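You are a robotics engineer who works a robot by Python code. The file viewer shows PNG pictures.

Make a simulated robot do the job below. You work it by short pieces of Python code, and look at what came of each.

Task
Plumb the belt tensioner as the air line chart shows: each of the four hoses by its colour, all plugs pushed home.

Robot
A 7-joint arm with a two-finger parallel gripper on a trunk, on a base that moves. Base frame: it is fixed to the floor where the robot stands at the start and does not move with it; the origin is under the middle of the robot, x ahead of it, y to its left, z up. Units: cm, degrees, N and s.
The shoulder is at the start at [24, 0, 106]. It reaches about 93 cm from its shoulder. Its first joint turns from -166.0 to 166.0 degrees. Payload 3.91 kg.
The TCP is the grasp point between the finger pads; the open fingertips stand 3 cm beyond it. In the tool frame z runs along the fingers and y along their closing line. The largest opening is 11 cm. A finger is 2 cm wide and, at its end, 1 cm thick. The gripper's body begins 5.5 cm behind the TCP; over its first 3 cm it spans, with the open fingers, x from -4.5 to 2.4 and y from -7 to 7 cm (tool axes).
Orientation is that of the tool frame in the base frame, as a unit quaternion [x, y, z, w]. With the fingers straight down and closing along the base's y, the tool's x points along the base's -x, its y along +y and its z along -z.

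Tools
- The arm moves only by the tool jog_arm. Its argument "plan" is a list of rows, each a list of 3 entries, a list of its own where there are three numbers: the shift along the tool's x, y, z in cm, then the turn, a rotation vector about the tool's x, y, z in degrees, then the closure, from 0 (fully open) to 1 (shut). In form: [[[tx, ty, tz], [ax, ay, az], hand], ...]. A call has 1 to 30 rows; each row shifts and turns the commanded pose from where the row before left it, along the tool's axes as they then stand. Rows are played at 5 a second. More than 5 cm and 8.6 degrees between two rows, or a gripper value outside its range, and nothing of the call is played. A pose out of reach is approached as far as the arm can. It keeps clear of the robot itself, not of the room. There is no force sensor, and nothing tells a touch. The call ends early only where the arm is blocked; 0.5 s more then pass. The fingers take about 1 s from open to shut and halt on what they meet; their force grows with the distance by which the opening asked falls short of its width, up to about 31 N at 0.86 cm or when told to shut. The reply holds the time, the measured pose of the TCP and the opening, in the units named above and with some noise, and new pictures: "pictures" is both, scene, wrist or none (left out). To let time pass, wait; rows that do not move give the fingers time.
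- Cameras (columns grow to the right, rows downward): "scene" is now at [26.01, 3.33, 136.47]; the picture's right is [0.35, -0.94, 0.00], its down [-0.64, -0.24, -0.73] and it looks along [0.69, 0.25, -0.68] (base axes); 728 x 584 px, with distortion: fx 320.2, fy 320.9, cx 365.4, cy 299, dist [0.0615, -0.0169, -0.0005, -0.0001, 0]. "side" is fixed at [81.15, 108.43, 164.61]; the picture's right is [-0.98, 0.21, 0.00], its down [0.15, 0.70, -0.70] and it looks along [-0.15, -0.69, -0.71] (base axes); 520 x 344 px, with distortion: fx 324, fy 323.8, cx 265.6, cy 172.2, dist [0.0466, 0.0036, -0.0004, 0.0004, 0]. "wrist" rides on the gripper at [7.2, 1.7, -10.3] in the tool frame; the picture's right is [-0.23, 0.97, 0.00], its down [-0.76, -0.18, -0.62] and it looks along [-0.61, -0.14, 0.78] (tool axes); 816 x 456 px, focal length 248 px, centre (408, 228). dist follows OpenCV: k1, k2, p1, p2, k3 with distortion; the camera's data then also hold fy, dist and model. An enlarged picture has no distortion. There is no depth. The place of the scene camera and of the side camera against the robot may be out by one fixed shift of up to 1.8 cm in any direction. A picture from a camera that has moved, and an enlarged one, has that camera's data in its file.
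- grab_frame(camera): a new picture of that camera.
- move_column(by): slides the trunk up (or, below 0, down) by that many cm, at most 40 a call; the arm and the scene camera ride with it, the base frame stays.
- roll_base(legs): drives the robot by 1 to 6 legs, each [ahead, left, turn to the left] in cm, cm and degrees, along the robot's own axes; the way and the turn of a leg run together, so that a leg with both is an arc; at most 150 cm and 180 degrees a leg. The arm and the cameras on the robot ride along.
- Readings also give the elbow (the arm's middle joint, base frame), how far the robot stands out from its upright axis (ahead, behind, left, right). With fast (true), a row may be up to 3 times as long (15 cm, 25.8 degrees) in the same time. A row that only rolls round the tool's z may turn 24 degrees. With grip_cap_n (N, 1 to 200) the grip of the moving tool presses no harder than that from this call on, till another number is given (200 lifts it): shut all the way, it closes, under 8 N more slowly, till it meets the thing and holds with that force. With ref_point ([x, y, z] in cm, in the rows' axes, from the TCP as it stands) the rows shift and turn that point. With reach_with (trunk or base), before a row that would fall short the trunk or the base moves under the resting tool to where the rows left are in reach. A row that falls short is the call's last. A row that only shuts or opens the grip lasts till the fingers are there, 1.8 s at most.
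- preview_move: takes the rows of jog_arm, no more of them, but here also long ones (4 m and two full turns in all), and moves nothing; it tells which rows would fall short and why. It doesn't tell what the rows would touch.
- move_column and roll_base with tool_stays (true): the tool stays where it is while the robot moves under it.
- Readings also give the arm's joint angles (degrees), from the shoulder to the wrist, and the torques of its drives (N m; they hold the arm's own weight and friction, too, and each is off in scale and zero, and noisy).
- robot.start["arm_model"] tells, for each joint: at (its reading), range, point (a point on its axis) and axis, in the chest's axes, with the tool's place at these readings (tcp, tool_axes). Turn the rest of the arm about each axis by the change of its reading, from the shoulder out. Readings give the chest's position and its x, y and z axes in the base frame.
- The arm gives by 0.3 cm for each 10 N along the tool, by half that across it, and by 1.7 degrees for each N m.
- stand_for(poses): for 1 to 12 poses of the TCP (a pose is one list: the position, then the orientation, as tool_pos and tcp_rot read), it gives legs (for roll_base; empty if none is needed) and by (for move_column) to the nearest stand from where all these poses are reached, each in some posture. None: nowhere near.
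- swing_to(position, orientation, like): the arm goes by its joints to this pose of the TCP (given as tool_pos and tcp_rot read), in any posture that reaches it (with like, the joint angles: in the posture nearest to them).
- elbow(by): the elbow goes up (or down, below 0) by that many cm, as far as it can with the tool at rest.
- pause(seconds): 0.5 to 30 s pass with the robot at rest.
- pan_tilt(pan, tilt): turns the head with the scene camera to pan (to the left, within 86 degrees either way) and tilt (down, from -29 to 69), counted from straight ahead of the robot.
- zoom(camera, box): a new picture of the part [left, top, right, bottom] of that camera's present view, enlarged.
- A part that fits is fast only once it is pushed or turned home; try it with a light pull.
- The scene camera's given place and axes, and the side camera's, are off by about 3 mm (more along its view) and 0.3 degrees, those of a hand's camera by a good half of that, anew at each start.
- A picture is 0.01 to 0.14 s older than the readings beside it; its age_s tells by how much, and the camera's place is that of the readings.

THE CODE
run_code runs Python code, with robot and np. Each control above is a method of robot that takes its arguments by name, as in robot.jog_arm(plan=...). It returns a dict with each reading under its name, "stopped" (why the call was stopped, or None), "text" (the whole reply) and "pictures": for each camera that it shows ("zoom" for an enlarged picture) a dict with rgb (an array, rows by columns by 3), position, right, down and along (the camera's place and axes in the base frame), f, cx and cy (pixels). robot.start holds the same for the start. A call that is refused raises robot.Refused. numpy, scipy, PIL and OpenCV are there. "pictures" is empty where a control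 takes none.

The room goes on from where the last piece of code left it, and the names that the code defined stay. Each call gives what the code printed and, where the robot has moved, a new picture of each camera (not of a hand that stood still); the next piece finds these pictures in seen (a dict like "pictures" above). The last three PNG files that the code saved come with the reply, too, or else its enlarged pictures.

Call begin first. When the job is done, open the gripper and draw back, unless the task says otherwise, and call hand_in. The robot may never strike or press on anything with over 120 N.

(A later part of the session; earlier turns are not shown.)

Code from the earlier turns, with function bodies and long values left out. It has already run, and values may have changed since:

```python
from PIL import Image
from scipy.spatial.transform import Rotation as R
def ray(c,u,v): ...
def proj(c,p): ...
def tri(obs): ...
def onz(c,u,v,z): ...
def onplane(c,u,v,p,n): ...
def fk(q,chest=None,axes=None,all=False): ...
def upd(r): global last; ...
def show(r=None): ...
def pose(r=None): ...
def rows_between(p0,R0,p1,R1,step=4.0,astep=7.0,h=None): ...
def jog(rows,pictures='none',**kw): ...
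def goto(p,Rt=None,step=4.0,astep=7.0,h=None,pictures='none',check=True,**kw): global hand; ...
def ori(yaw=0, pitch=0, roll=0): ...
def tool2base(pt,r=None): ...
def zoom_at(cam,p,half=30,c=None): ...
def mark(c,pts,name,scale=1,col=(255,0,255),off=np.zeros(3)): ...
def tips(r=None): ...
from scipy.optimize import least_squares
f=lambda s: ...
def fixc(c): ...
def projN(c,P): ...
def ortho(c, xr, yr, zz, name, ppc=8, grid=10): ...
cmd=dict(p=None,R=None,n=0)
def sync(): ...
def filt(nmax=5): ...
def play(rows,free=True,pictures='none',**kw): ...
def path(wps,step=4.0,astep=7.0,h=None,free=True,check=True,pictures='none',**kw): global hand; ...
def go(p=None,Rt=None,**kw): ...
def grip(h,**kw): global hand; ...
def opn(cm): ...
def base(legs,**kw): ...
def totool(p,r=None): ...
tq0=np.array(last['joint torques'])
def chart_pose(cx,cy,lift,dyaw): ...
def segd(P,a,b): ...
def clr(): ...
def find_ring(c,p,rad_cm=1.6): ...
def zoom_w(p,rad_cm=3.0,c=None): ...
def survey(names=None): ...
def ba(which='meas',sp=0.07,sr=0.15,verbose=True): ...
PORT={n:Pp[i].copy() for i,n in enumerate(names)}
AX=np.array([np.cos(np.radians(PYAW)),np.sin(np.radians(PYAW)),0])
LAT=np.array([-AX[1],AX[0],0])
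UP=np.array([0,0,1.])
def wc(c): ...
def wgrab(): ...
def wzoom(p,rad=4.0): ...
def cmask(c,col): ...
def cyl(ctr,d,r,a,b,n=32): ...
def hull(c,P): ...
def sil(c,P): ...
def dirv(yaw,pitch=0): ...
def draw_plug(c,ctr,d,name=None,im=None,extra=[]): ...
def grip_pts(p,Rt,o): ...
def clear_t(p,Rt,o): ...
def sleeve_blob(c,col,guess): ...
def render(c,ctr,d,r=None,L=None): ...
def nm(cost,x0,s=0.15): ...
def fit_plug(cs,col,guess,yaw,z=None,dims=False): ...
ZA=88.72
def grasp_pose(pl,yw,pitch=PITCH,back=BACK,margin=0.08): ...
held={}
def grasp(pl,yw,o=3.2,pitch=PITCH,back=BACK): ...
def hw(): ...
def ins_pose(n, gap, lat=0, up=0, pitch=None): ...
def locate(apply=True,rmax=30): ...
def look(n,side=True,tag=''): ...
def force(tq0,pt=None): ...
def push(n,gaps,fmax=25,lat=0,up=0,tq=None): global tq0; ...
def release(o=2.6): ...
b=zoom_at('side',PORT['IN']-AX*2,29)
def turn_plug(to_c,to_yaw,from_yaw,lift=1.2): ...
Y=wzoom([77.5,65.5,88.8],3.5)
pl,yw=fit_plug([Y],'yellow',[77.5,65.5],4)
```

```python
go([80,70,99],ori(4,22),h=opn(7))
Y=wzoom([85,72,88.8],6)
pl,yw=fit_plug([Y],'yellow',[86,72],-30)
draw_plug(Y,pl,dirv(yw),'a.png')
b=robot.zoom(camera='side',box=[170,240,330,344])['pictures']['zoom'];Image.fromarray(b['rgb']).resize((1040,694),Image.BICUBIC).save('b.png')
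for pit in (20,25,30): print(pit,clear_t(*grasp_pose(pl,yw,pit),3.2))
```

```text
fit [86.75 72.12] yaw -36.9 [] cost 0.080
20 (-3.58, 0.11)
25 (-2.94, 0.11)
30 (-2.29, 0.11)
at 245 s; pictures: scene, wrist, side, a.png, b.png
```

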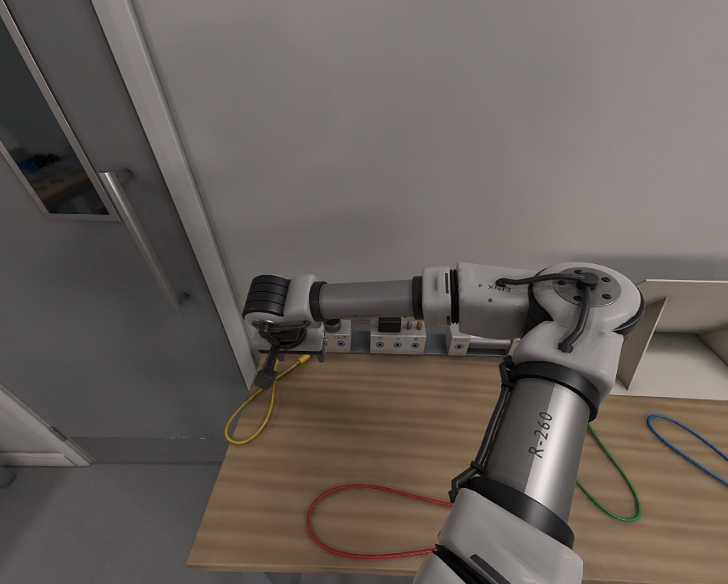

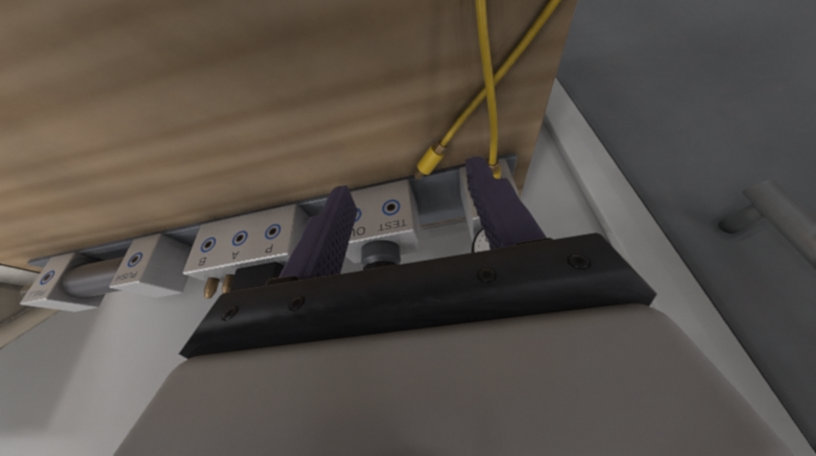

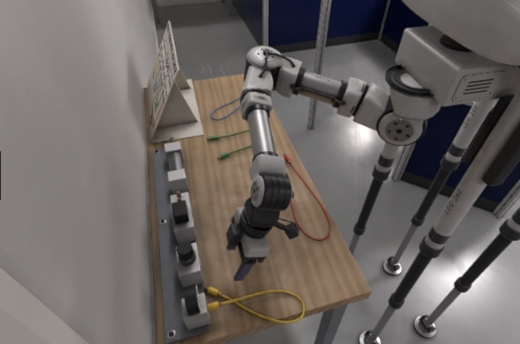

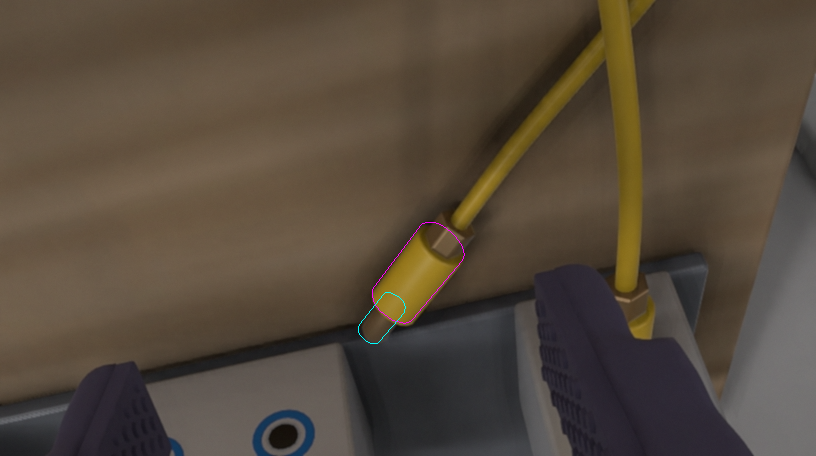

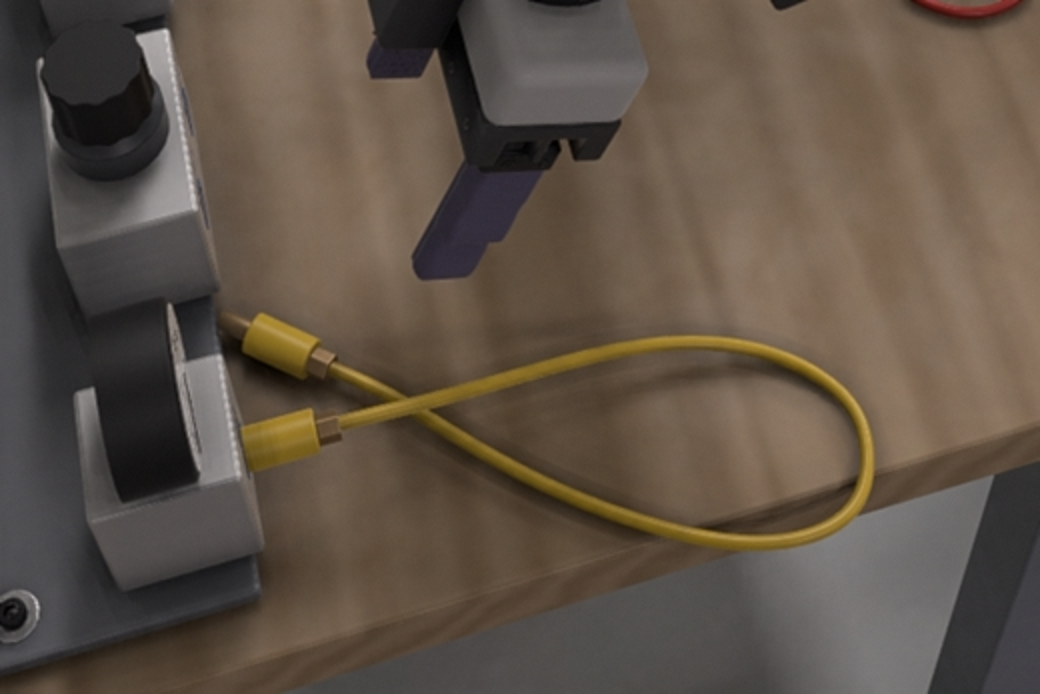

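```python
hp=[onz(Y,u,v,88.55) for u,v in [(461,222),(490,182),(520,145),(560,95),(598,50)]];print(hp)
bs=fixc(b);print('IN branch',[onz(Y,u,v,zz) for u,v,zz in [(628,288,91.95),(629,180,91.4),(622,60,90.7)]])
g=hp[2]*0.6+hp[1]*0.4;dd=hp[1]-hp[3];hy=np.degrees(np.arctan2(dd[1],dd[0]));print(g,hy)
for yaw_,pit in [(hy,20),(hy+12,20),(hy+12,10)]:
    p,Rt=grasp_pose(np.array([g[0],g[1],ZA]),yaw_,pit,0);print(p,clear_t(p,Rt,1.8));print(grip_pts(p,Rt,1.8)[8:16])
```

```text
[array([85.31, 73.42, 88.55]), array([84.17, 74.18, 88.55]), array([83.23, 74.9 , 88.55]), array([82.06, 75.77, 88.55]), array([81.13, 76.52, 88.55])]
IN branch [array([85.09, 76.91, 91.95]), array([82.32, 76.65, 91.4 ]), array([79.97, 76.34, 90.7 ])]
[83.6  74.61 88.55] -37.06232799548962
[82.87 75.17 91.24] (-0.83, 0.11)
[[84.98 74.7  88.76]
 [85.58 75.5  88.76]
 [84.79 76.72 92.52]
 [83.76 77.63 96.28]
 [83.48 75.83 88.08]
 [84.08 76.63 88.08]
 [83.29 77.85 91.84]
 [82.26 78.76 95.6 ]]
[82.77 75.   91.24] (0.2, 0.11)
[[84.93 74.98 88.76]
 [85.36 75.89 88.76]
 [84.33 76.92 92.52]
 [83.13 77.59 96.28]
 [83.23 75.78 88.08]
 [83.65 76.69 88.08]
 [82.63 77.72 91.84]
 [81.43 78.39 95.6 ]]
[83.21 74.8  91.21] (-1.21, 0.11)
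[[84.95 74.98 88.43]
 [85.37 75.88 88.43]
 [84.96 76.63 92.37]
 [84.37 77.01 96.31]
 [83.17 75.81 88.08]
 [83.59 76.72 88.08]
 [83.17 77.46 92.02]
 [82.59 77.85 95.96]]
at 245 s; pictures: none, as the robot has not moved
```

```python
g=hp[2]*0.8+hp[1]*0.2
p,Rt=grasp_pose(np.array([g[0],g[1],ZA]),-27,25,0);print(p,clear_t(p,Rt,1.6))
path([(p+[-1.5,-2.5,5],Rt),(p+[-0.5,-1.8,1.1],Rt)],h=opn(1.6),step=1.5)
go(p+[0,0,1.0],Rt,step=0.5)
Y=wzoom(g,3.0);mark(Y,[g]+[q+[0,0,-1] for q in tips()],'a.png')
b=zoom_at('side',g,29);Image.fromarray(b['rgb']).resize((1040,694),Image.BICUBIC).save('b.png')
```

```text
[82.37 75.29 91.22] (0.91, 0.11)
at 248 s; pictures: scene, wrist, side, a.png, b.png
```

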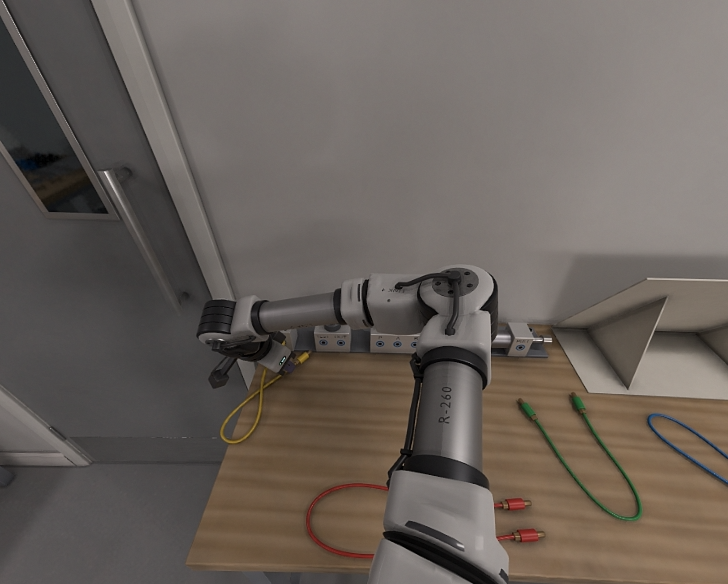

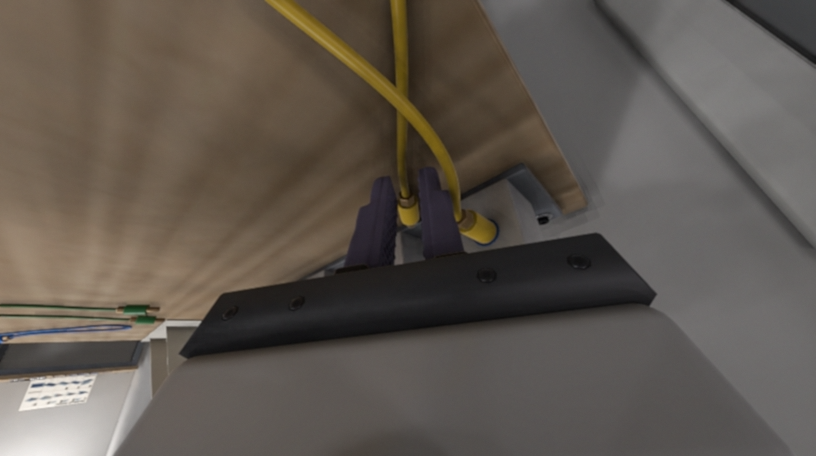

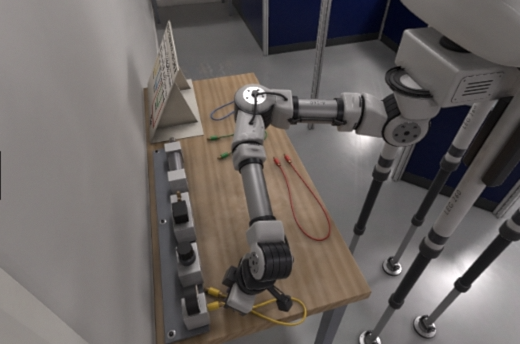

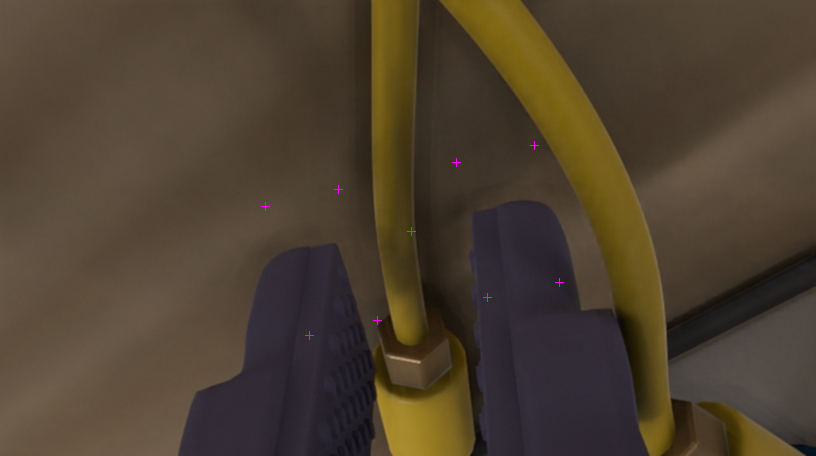

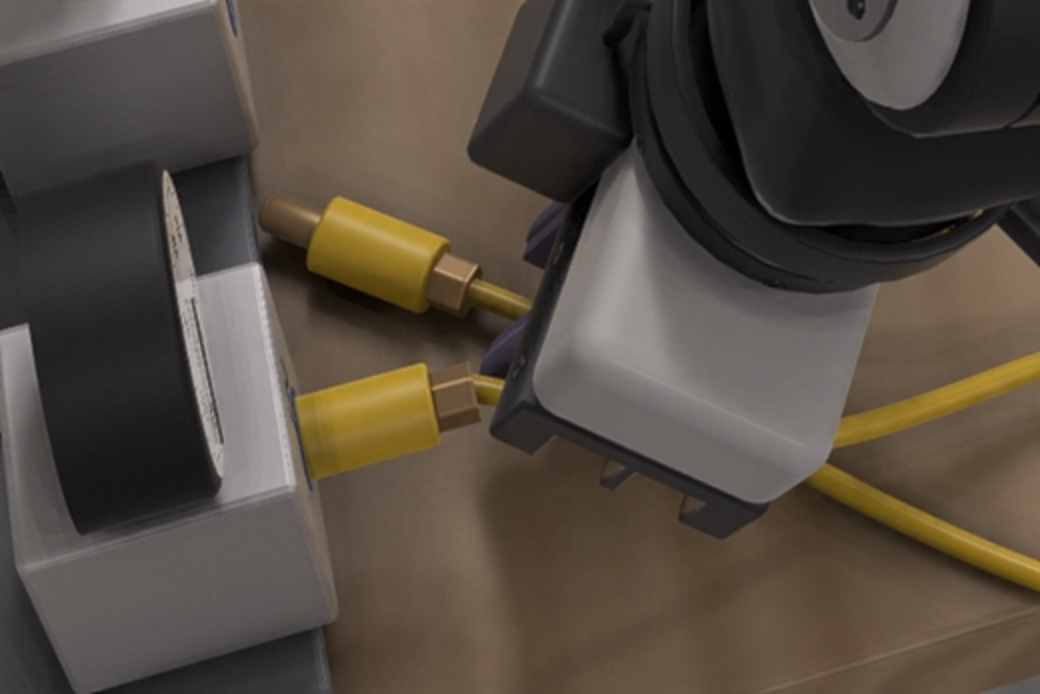

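```python
go(p+[-0.08,-0.13,0],Rt,step=0.5)
grip(1.0,grip_cap_n=15);show()
gl=cmd['R'].inv().apply(np.array([g[0]-0.08,g[1]-0.13,88.5])-cmd['p'])
def at_g(q,Rt): return np.array(q,float)-Rt.apply(gl),Rt
path([at_g([82,73,88.8],ori(-30,25)),at_g([80,70.5,89.2],ori(-40,20)),at_g([75.5,66,89.2],ori(-55,15))],step=0.8,astep=4);show()
Y=wzoom([77,64,88.7],4)
b=robot.zoom(camera='side',box=[170,220,330,324])['pictures']['zoom'];Image.fromarray(b['rgb']).resize((1040,694),Image.BICUBIC).save('b.png')
Image.fromarray(Y['rgb']).save('a.png')
```

```text
t 250.4 pos [82.24, 75.14, 91.3] rot [0.227, 0.95, -0.049, 0.209] open 0.42 stopped None
  q [17.3, 96.1, -104.8, 108.4, -110.8, 86.2, -59.0] tq [-0.28, 16.27, 8.41, -0.23, -0.4, 0.1, -0.04] elbow [71.16, 44.39, 119.81] base [12.11, 51.52, 0.1] chest [25.88, 51.66, 116.75]
t 254.0 pos [75.15, 66.7, 91.91] rot [0.459, 0.878, -0.06, 0.118] open 0.42 stopped None
  q [32.0, 93.7, -100.3, 121.6, -101.0, 91.7, -34.4] tq [-0.44, 14.51, 8.27, 0.04, -0.01, 0.28, -0.04] elbow [68.0, 35.82, 118.54] base [12.11, 51.52, 0.1] chest [25.91, 51.79, 116.92]
at 254 s; pictures: scene, wrist, side, b.png, a.png
```

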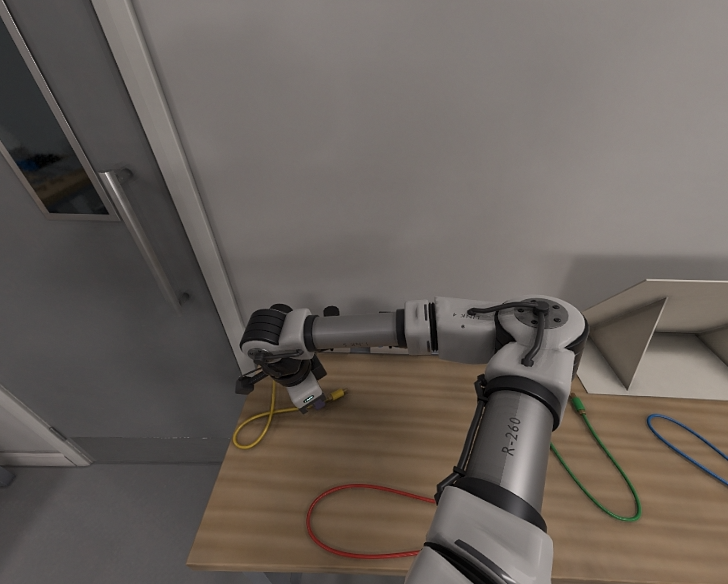

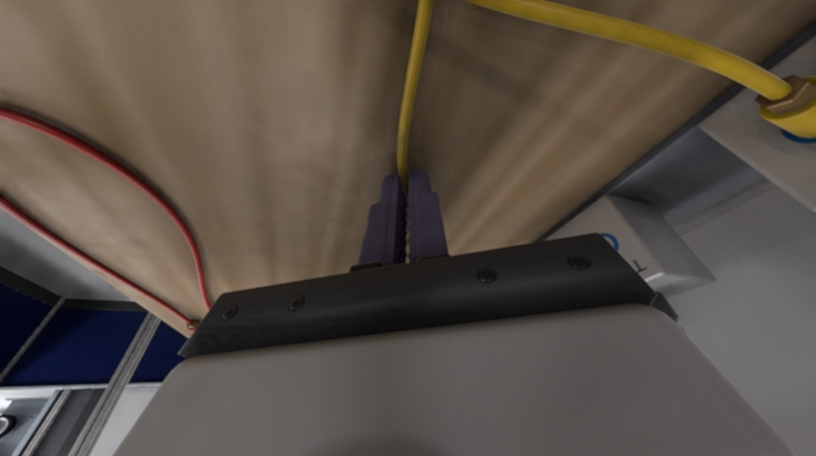

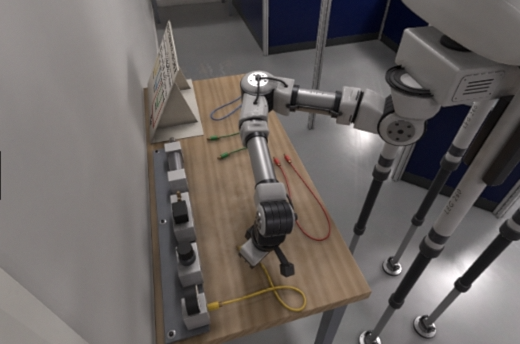

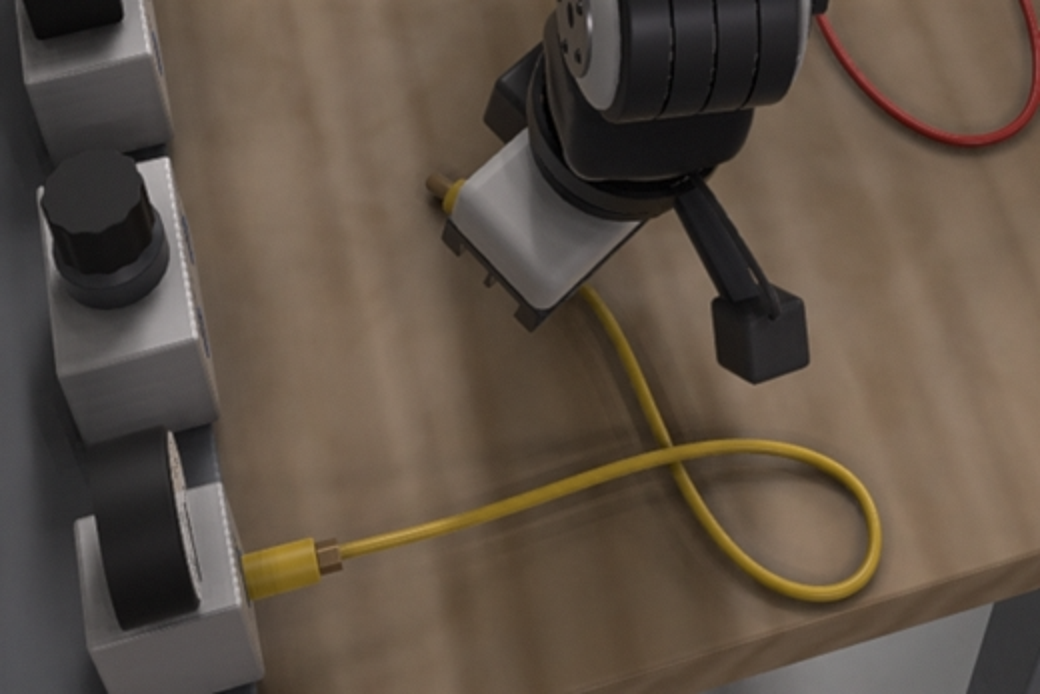

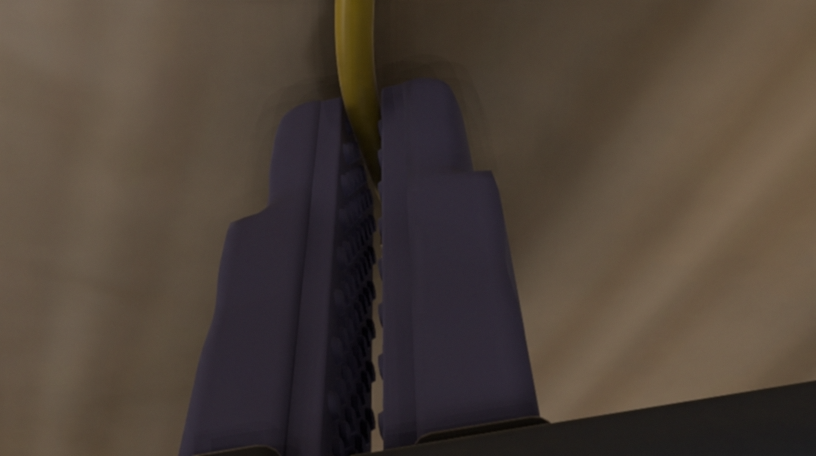

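```python
Rt=ori(-60,15)
path([at_g([76.5,67,91],Rt),at_g([79.5,69.5,93.6],Rt)],step=0.8);upd(robot.pause(seconds=2))
a=zoom_at('scene',[80.5,67.5,90.5],40);Image.fromarray(a['rgb']).save('a.png')
b=zoom_at('side',[80.5,67.5,90.5],35);Image.fromarray(b['rgb']).resize((1040,694),Image.BICUBIC).save('b.png')
```

```text
at 259 s; pictures: scene, wrist, side, a.png, b.png
```

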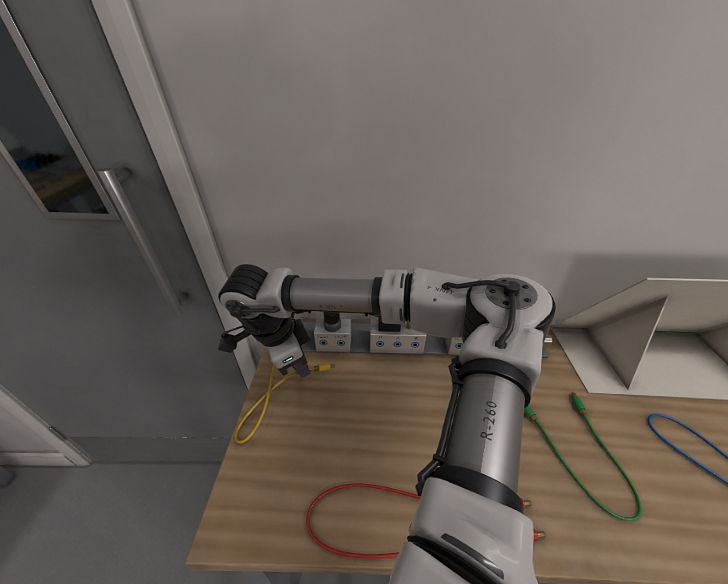

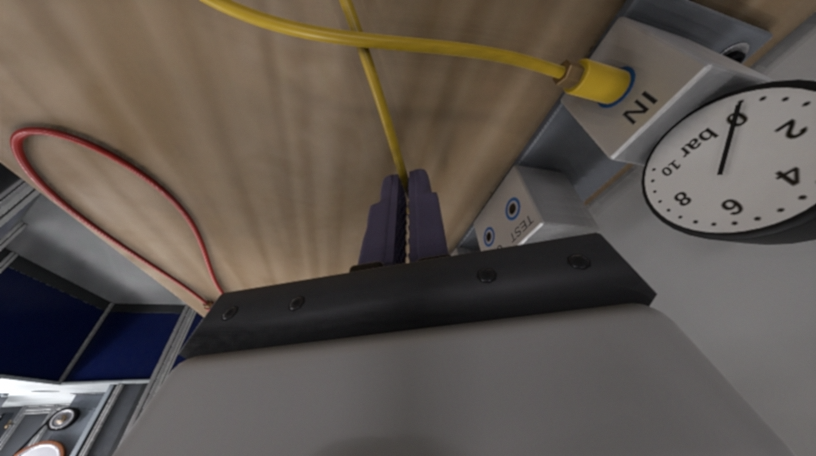

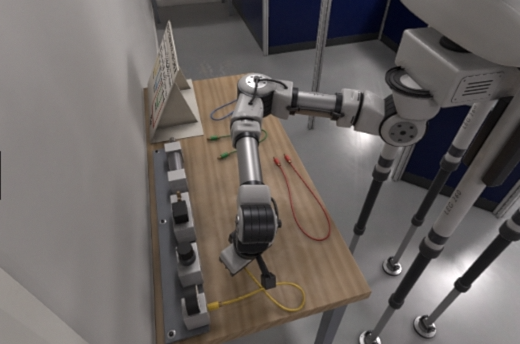

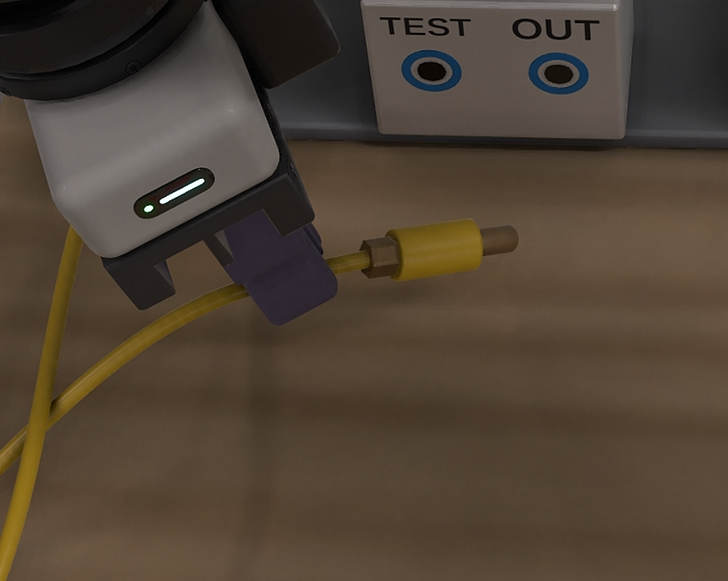

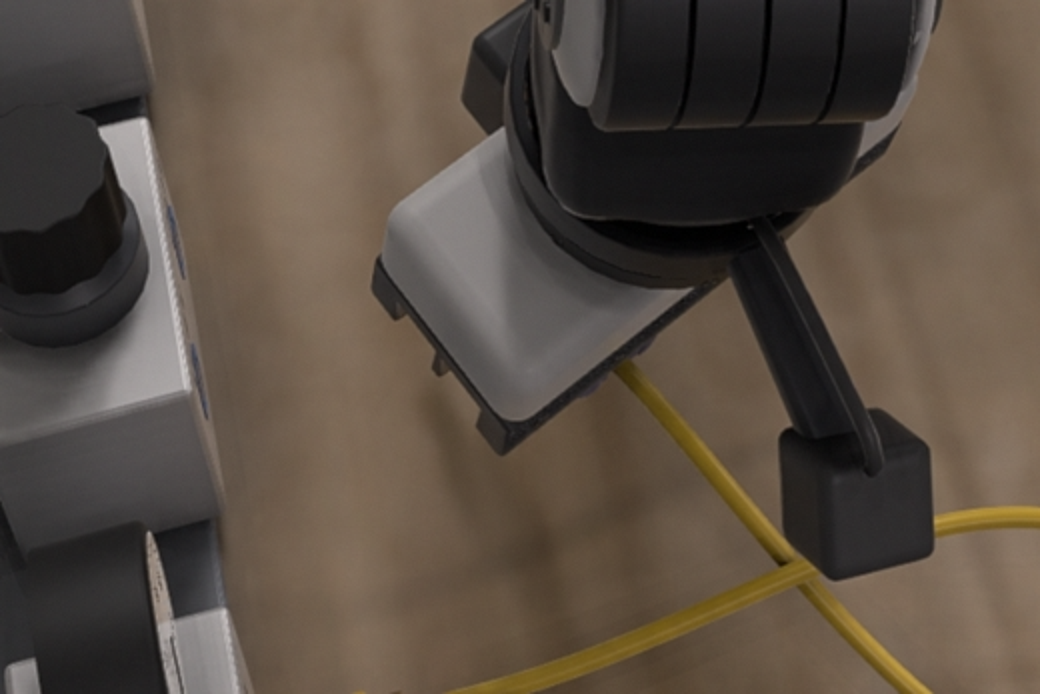

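```python
def shift2d(c,pairs):
    # move the camera across its view so that known points meet their pixels
    c=dict(c)
    def res(x):
        cc=dict(c);cc['position']=np.array(c['position'])+x[0]*np.array(c['right'])+x[1]*np.array(c['down'])
        return np.concatenate([proj(cc,p)-uv for p,uv in pairs])
    s=least_squares(res,[0,0.]);c['position']=np.array(c['position'])+s.x[0]*np.array(c['right'])+s.x[1]*np.array(c['down'])
    print('shift',s.x,'res',s.fun);return c
def cal_scene(c):
    c=fixc(c);pairs=[]
    for n,p in PORT.items():
        f=find_ring(c,p,1.8)
        if f is not None: pairs.append((p,f[0]))
    return shift2d(c,pairs)
def to_tool_cam(c,P,Rt):
    c=dict(c);c['position']=Rt.inv().apply(np.array(c['position'])-P)
    for k in('right','down','along'): c[k]=Rt.inv().apply(np.array(c[k]))
    return c
locate()
A1=to_tool_cam(cal_scene(a),cmd['p'],cmd['R'])
g1=onplane(A1,437,250,[0,0,0],[0,1,0]);print('sleeve guess in tool',g1, onplane(A1,518,239,[0,0,0],[0,1,0]),onplane(A1,364,258,[0,0,0],[0,1,0]))
path([at_g([77,68,93.4],ori(-30,20)),at_g([78,66.8,93.0],ori(4,25))],step=0.8,astep=5);upd(robot.pause(seconds=1))
locate()
b=zoom_at('side',PORT['TEST']-AX*3+LAT*3,36);Image.fromarray(b['rgb']).resize((1040,694),Image.BICUBIC).save('b.png')
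a2=zoom_at('scene',PORT['TEST']-AX*4,48);Image.fromarray(a2['rgb']).save('a.png')
```

```text
locate ['TEST', 'OUT'] err [-0.09 -0.11  0.07 -0.03 -0.01 -0.02] cost 0.7
shift [ 0.15 -0.25] res [ 0.9   0.78 -0.9  -0.78]
sleeve guess in tool [-3.57  0.    4.91] [-5.75  0.    6.33] [-1.71  0.    3.6 ]
few rings ['P']
at 263 s; pictures: scene, wrist, side, b.png, a.png
```

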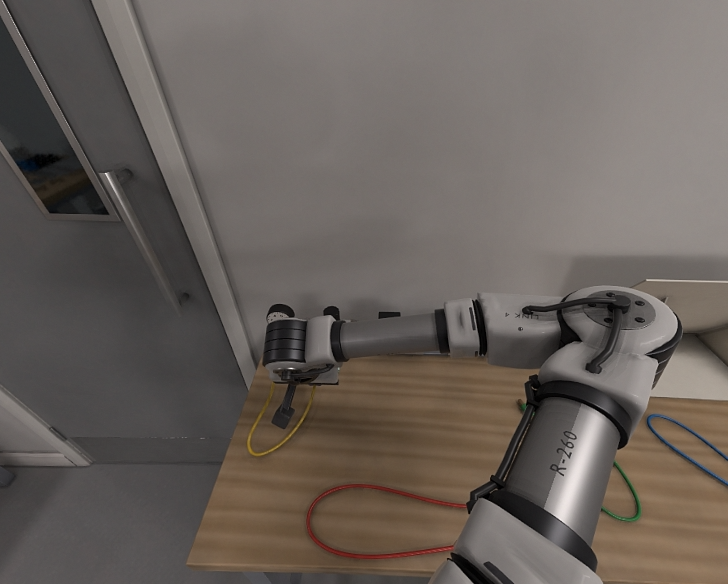

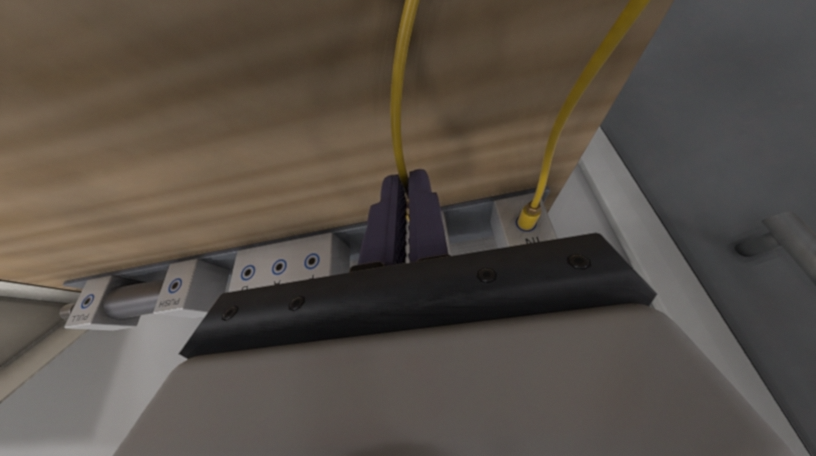

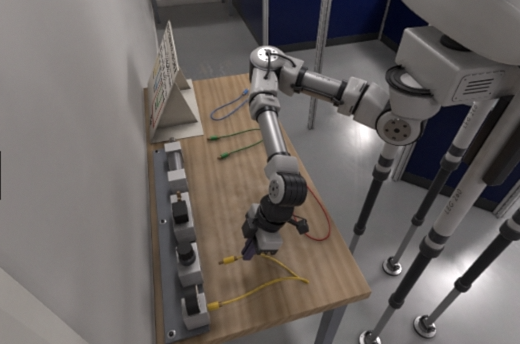

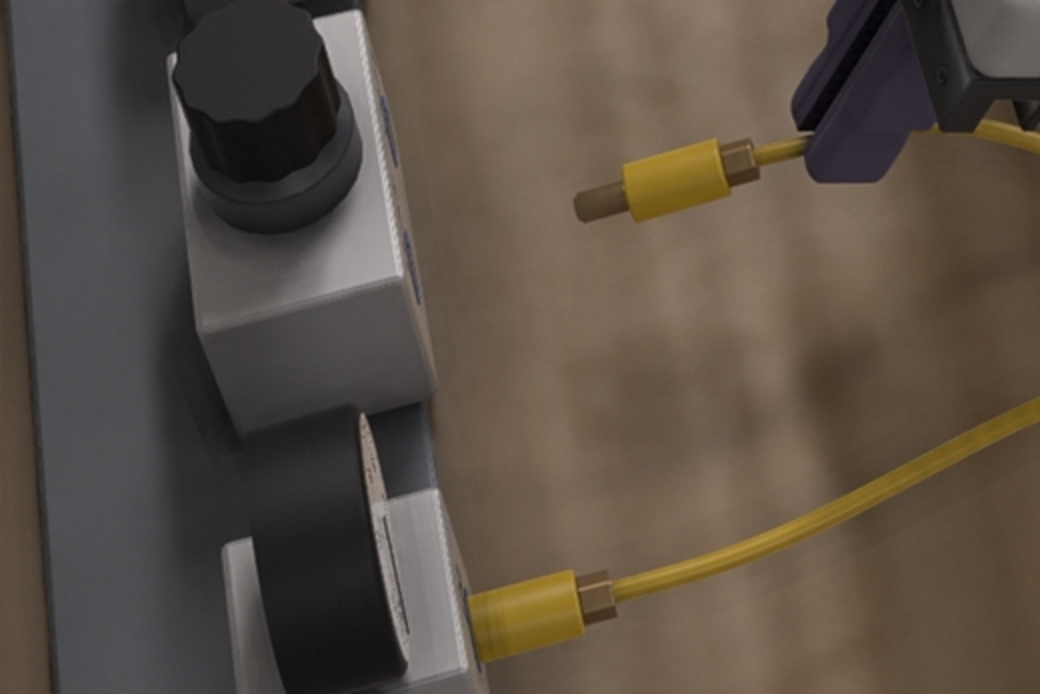

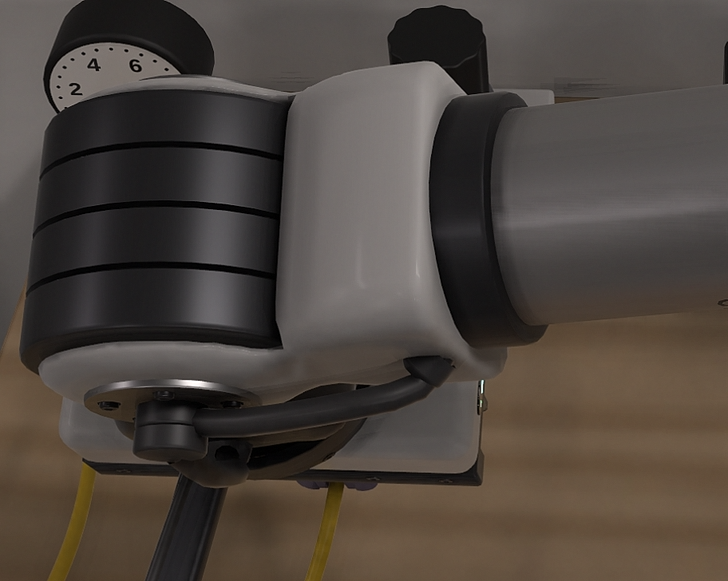

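```python
path([at_g([77,65,92.5],ori(20,25)),at_g([76.5,66,88.85],ori(20,22))],step=0.8,astep=5);upd(robot.pause(seconds=1));show()
b=robot.zoom(camera='side',box=[170,220,330,324])['pictures']['zoom'];Image.fromarray(b['rgb']).resize((1040,694),Image.BICUBIC).save('b.png')
```

```text
t 266.6 pos [75.6, 65.69, 91.62] rot [-0.17, 0.966, 0.032, 0.19] open 0.42 stopped None
  q [45.0, 98.3, -105.3, 133.4, -116.9, 66.5, -103.9] tq [-0.32, 13.48, 7.51, 0.33, -0.36, -0.12, -0.03] elbow [63.6, 28.87, 121.48] base [12.11, 51.52, 0.1] chest [25.8, 51.74, 117.07]
at 267 s; pictures: scene, wrist, side, b.png
```

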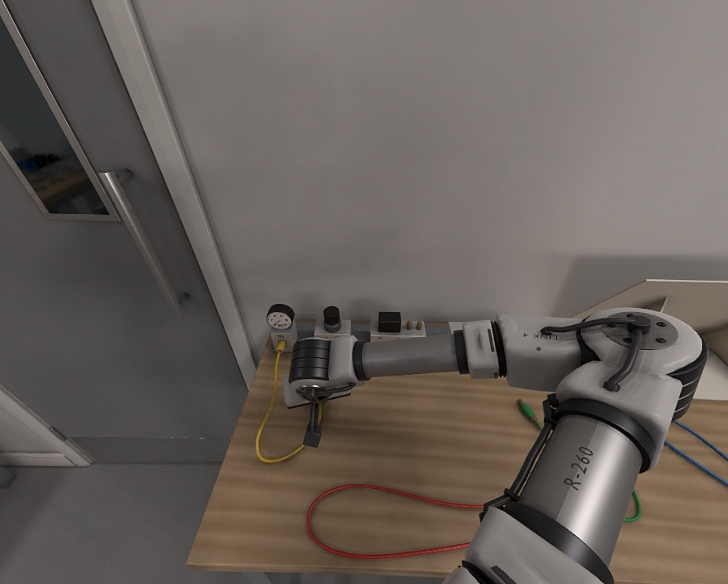

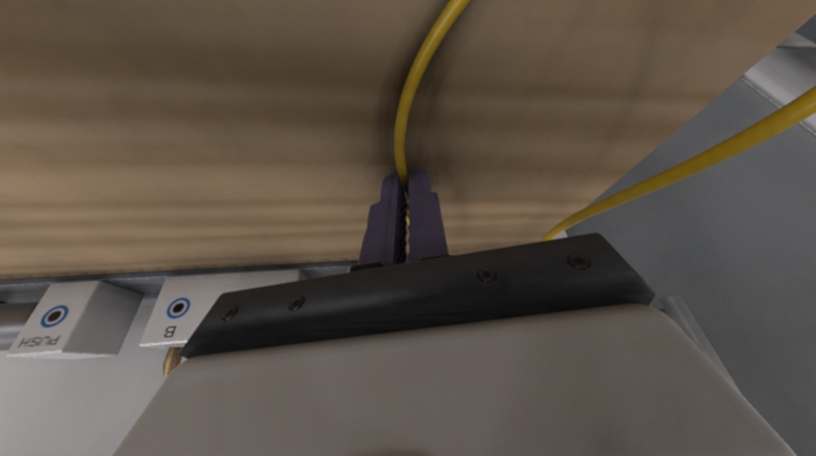

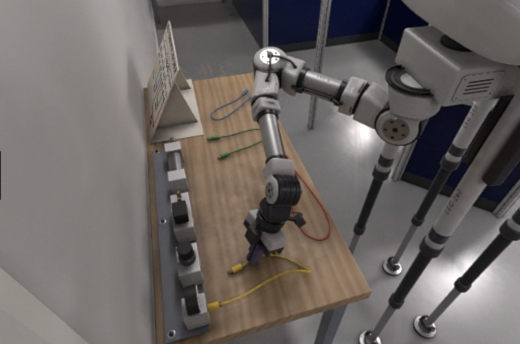

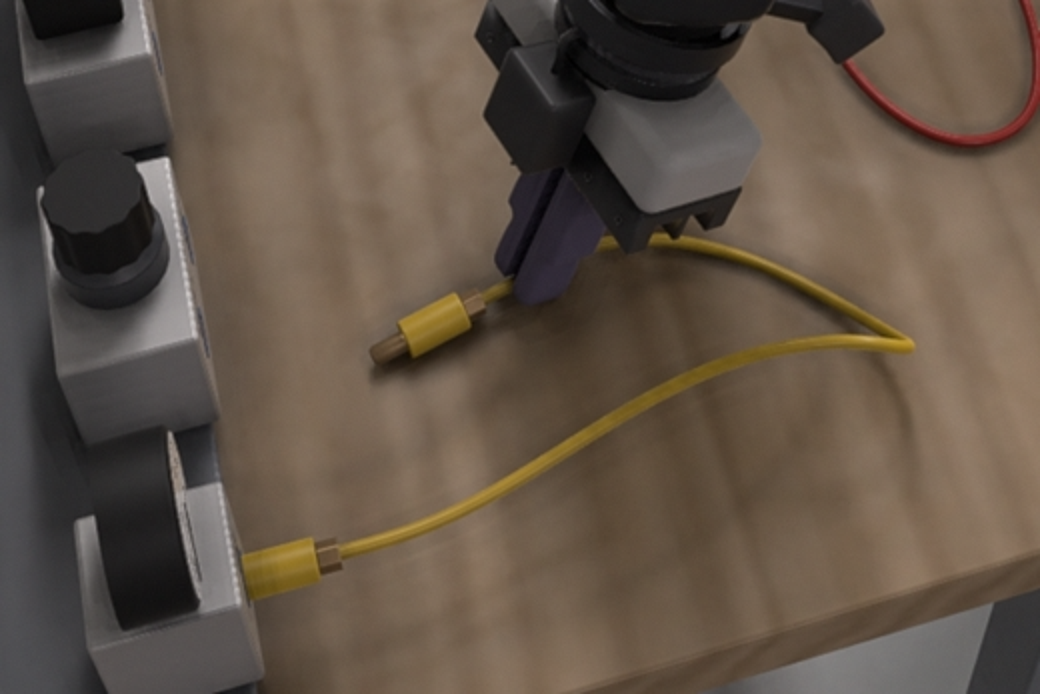

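```python
go(*at_g([76.5,66,88.55],ori(20,22)),step=0.5)
grip(opn(1.2));upd(robot.pause(seconds=2))
b=robot.zoom(camera='side',box=[170,220,330,324])['pictures']['zoom'];Image.fromarray(b['rgb']).resize((1040,694),Image.BICUBIC).save('b.png')
Y=wzoom([78,66.5,88.7],3);Image.fromarray(Y['rgb']).save('a.png')
```

```text
at 271 s; pictures: scene, wrist, side, b.png, a.png
```

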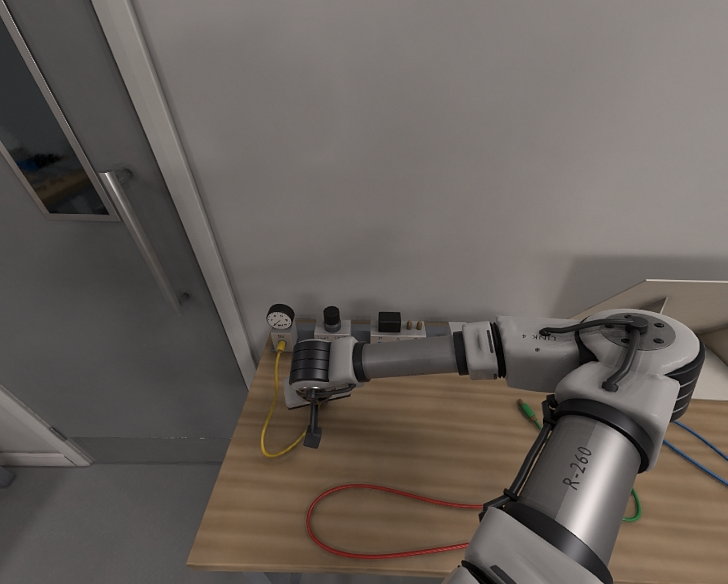

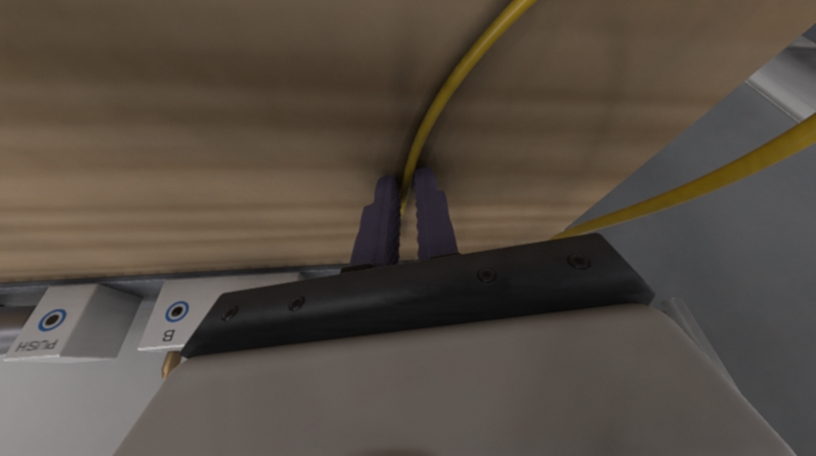

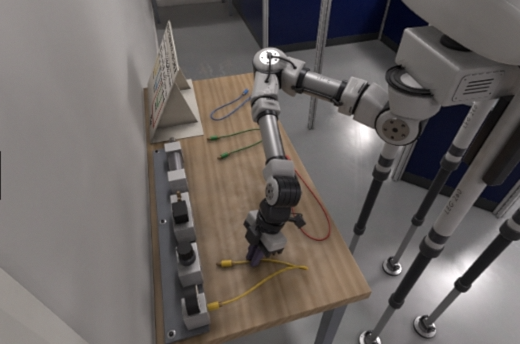

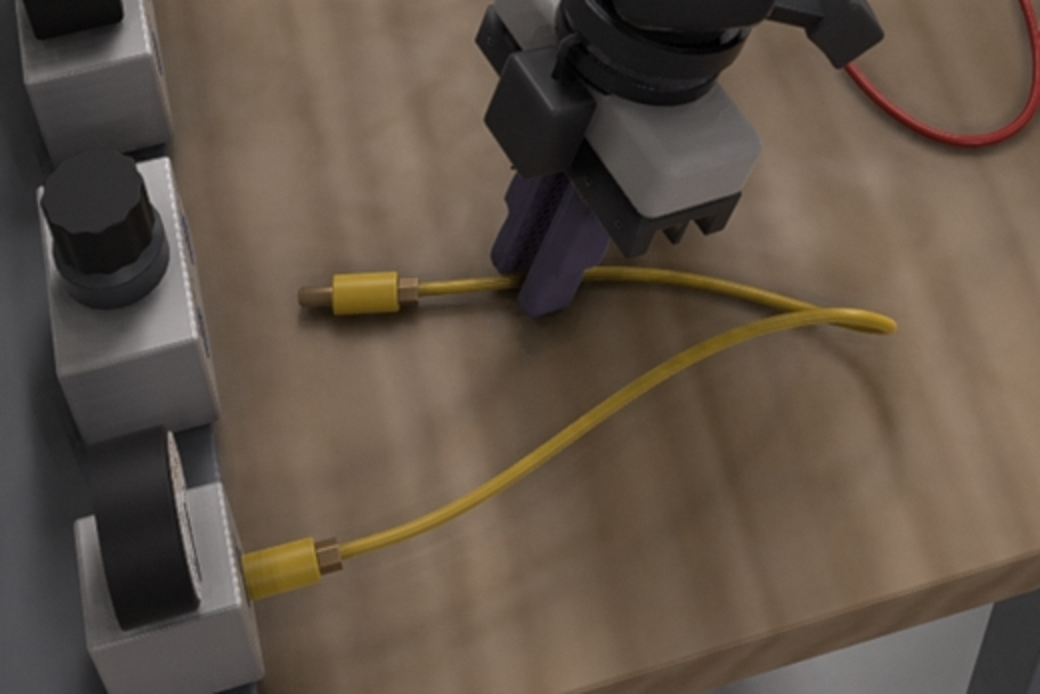

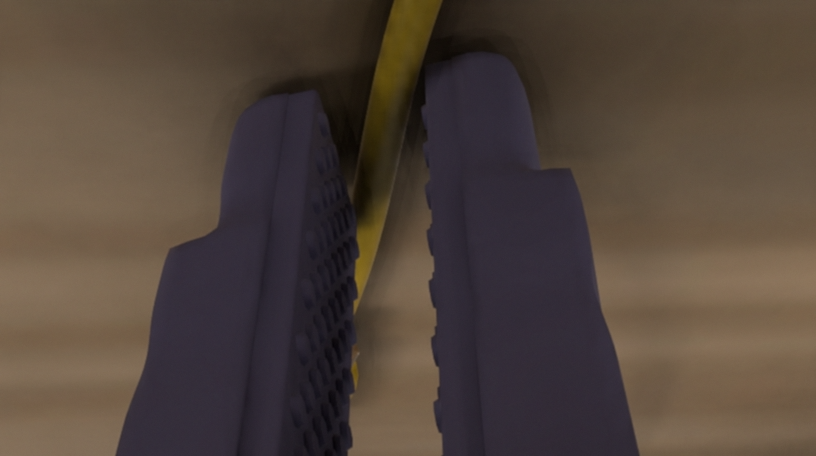

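```python
grip(opn(4.0));upd(robot.pause(seconds=1.5))
b=robot.zoom(camera='side',box=[170,220,330,324])['pictures']['zoom'];Image.fromarray(b['rgb']).resize((1040,694),Image.BICUBIC).save('b.png')
Y=wzoom([81,66,88.7],3.5);Image.fromarray(Y['rgb']).save('a.png')
```

```text
at 273 s; pictures: scene, wrist, side, b.png, a.png
```

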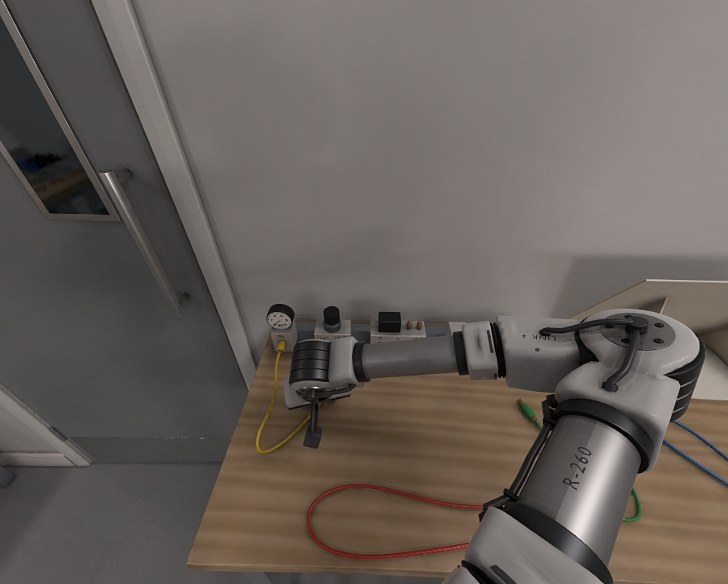

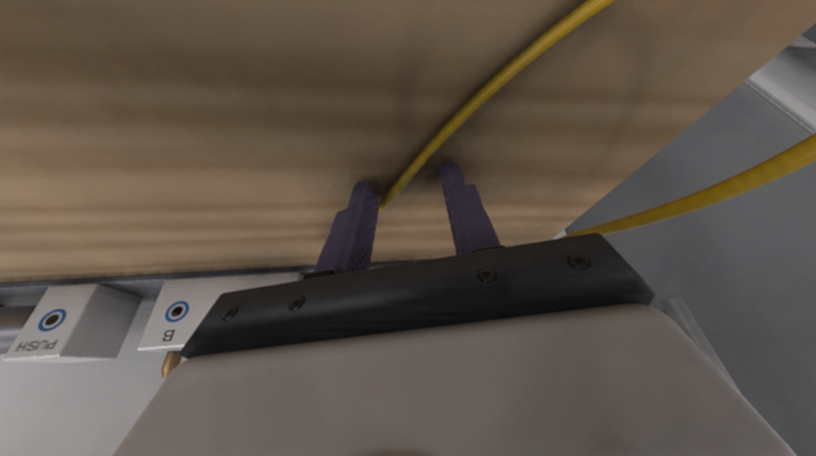

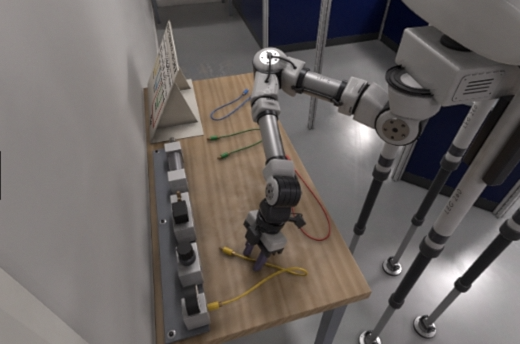

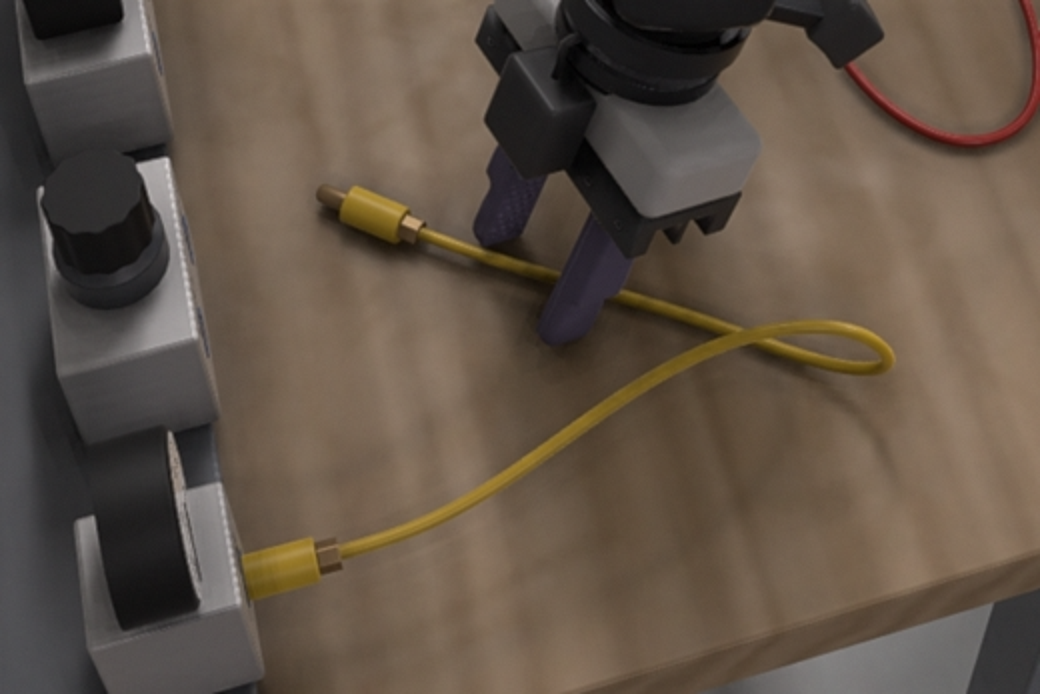

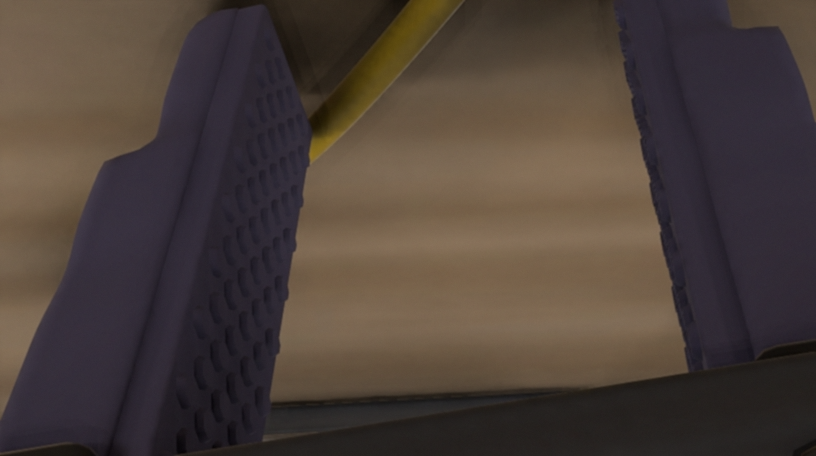

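```python
go(cmd['p']+[0.5,-0.5,3],None,step=1.2)
go([80.5,62.5,95.5],ori(-20,15),h=opn(5),step=2);upd(robot.pause(seconds=1))
Y=wzoom([82,62,88.7],4)
pl,yw=fit_plug([Y],'yellow',[82,62],-35)
draw_plug(Y,pl,dirv(yw),'a.png');print(clear_t(*grasp_pose(pl,yw),3.2))
```

```text
fit [81.9  61.57] yaw -36.4 [] cost 0.067
(2.08, 0.11)
at 277 s; pictures: scene, wrist, side, a.png
```

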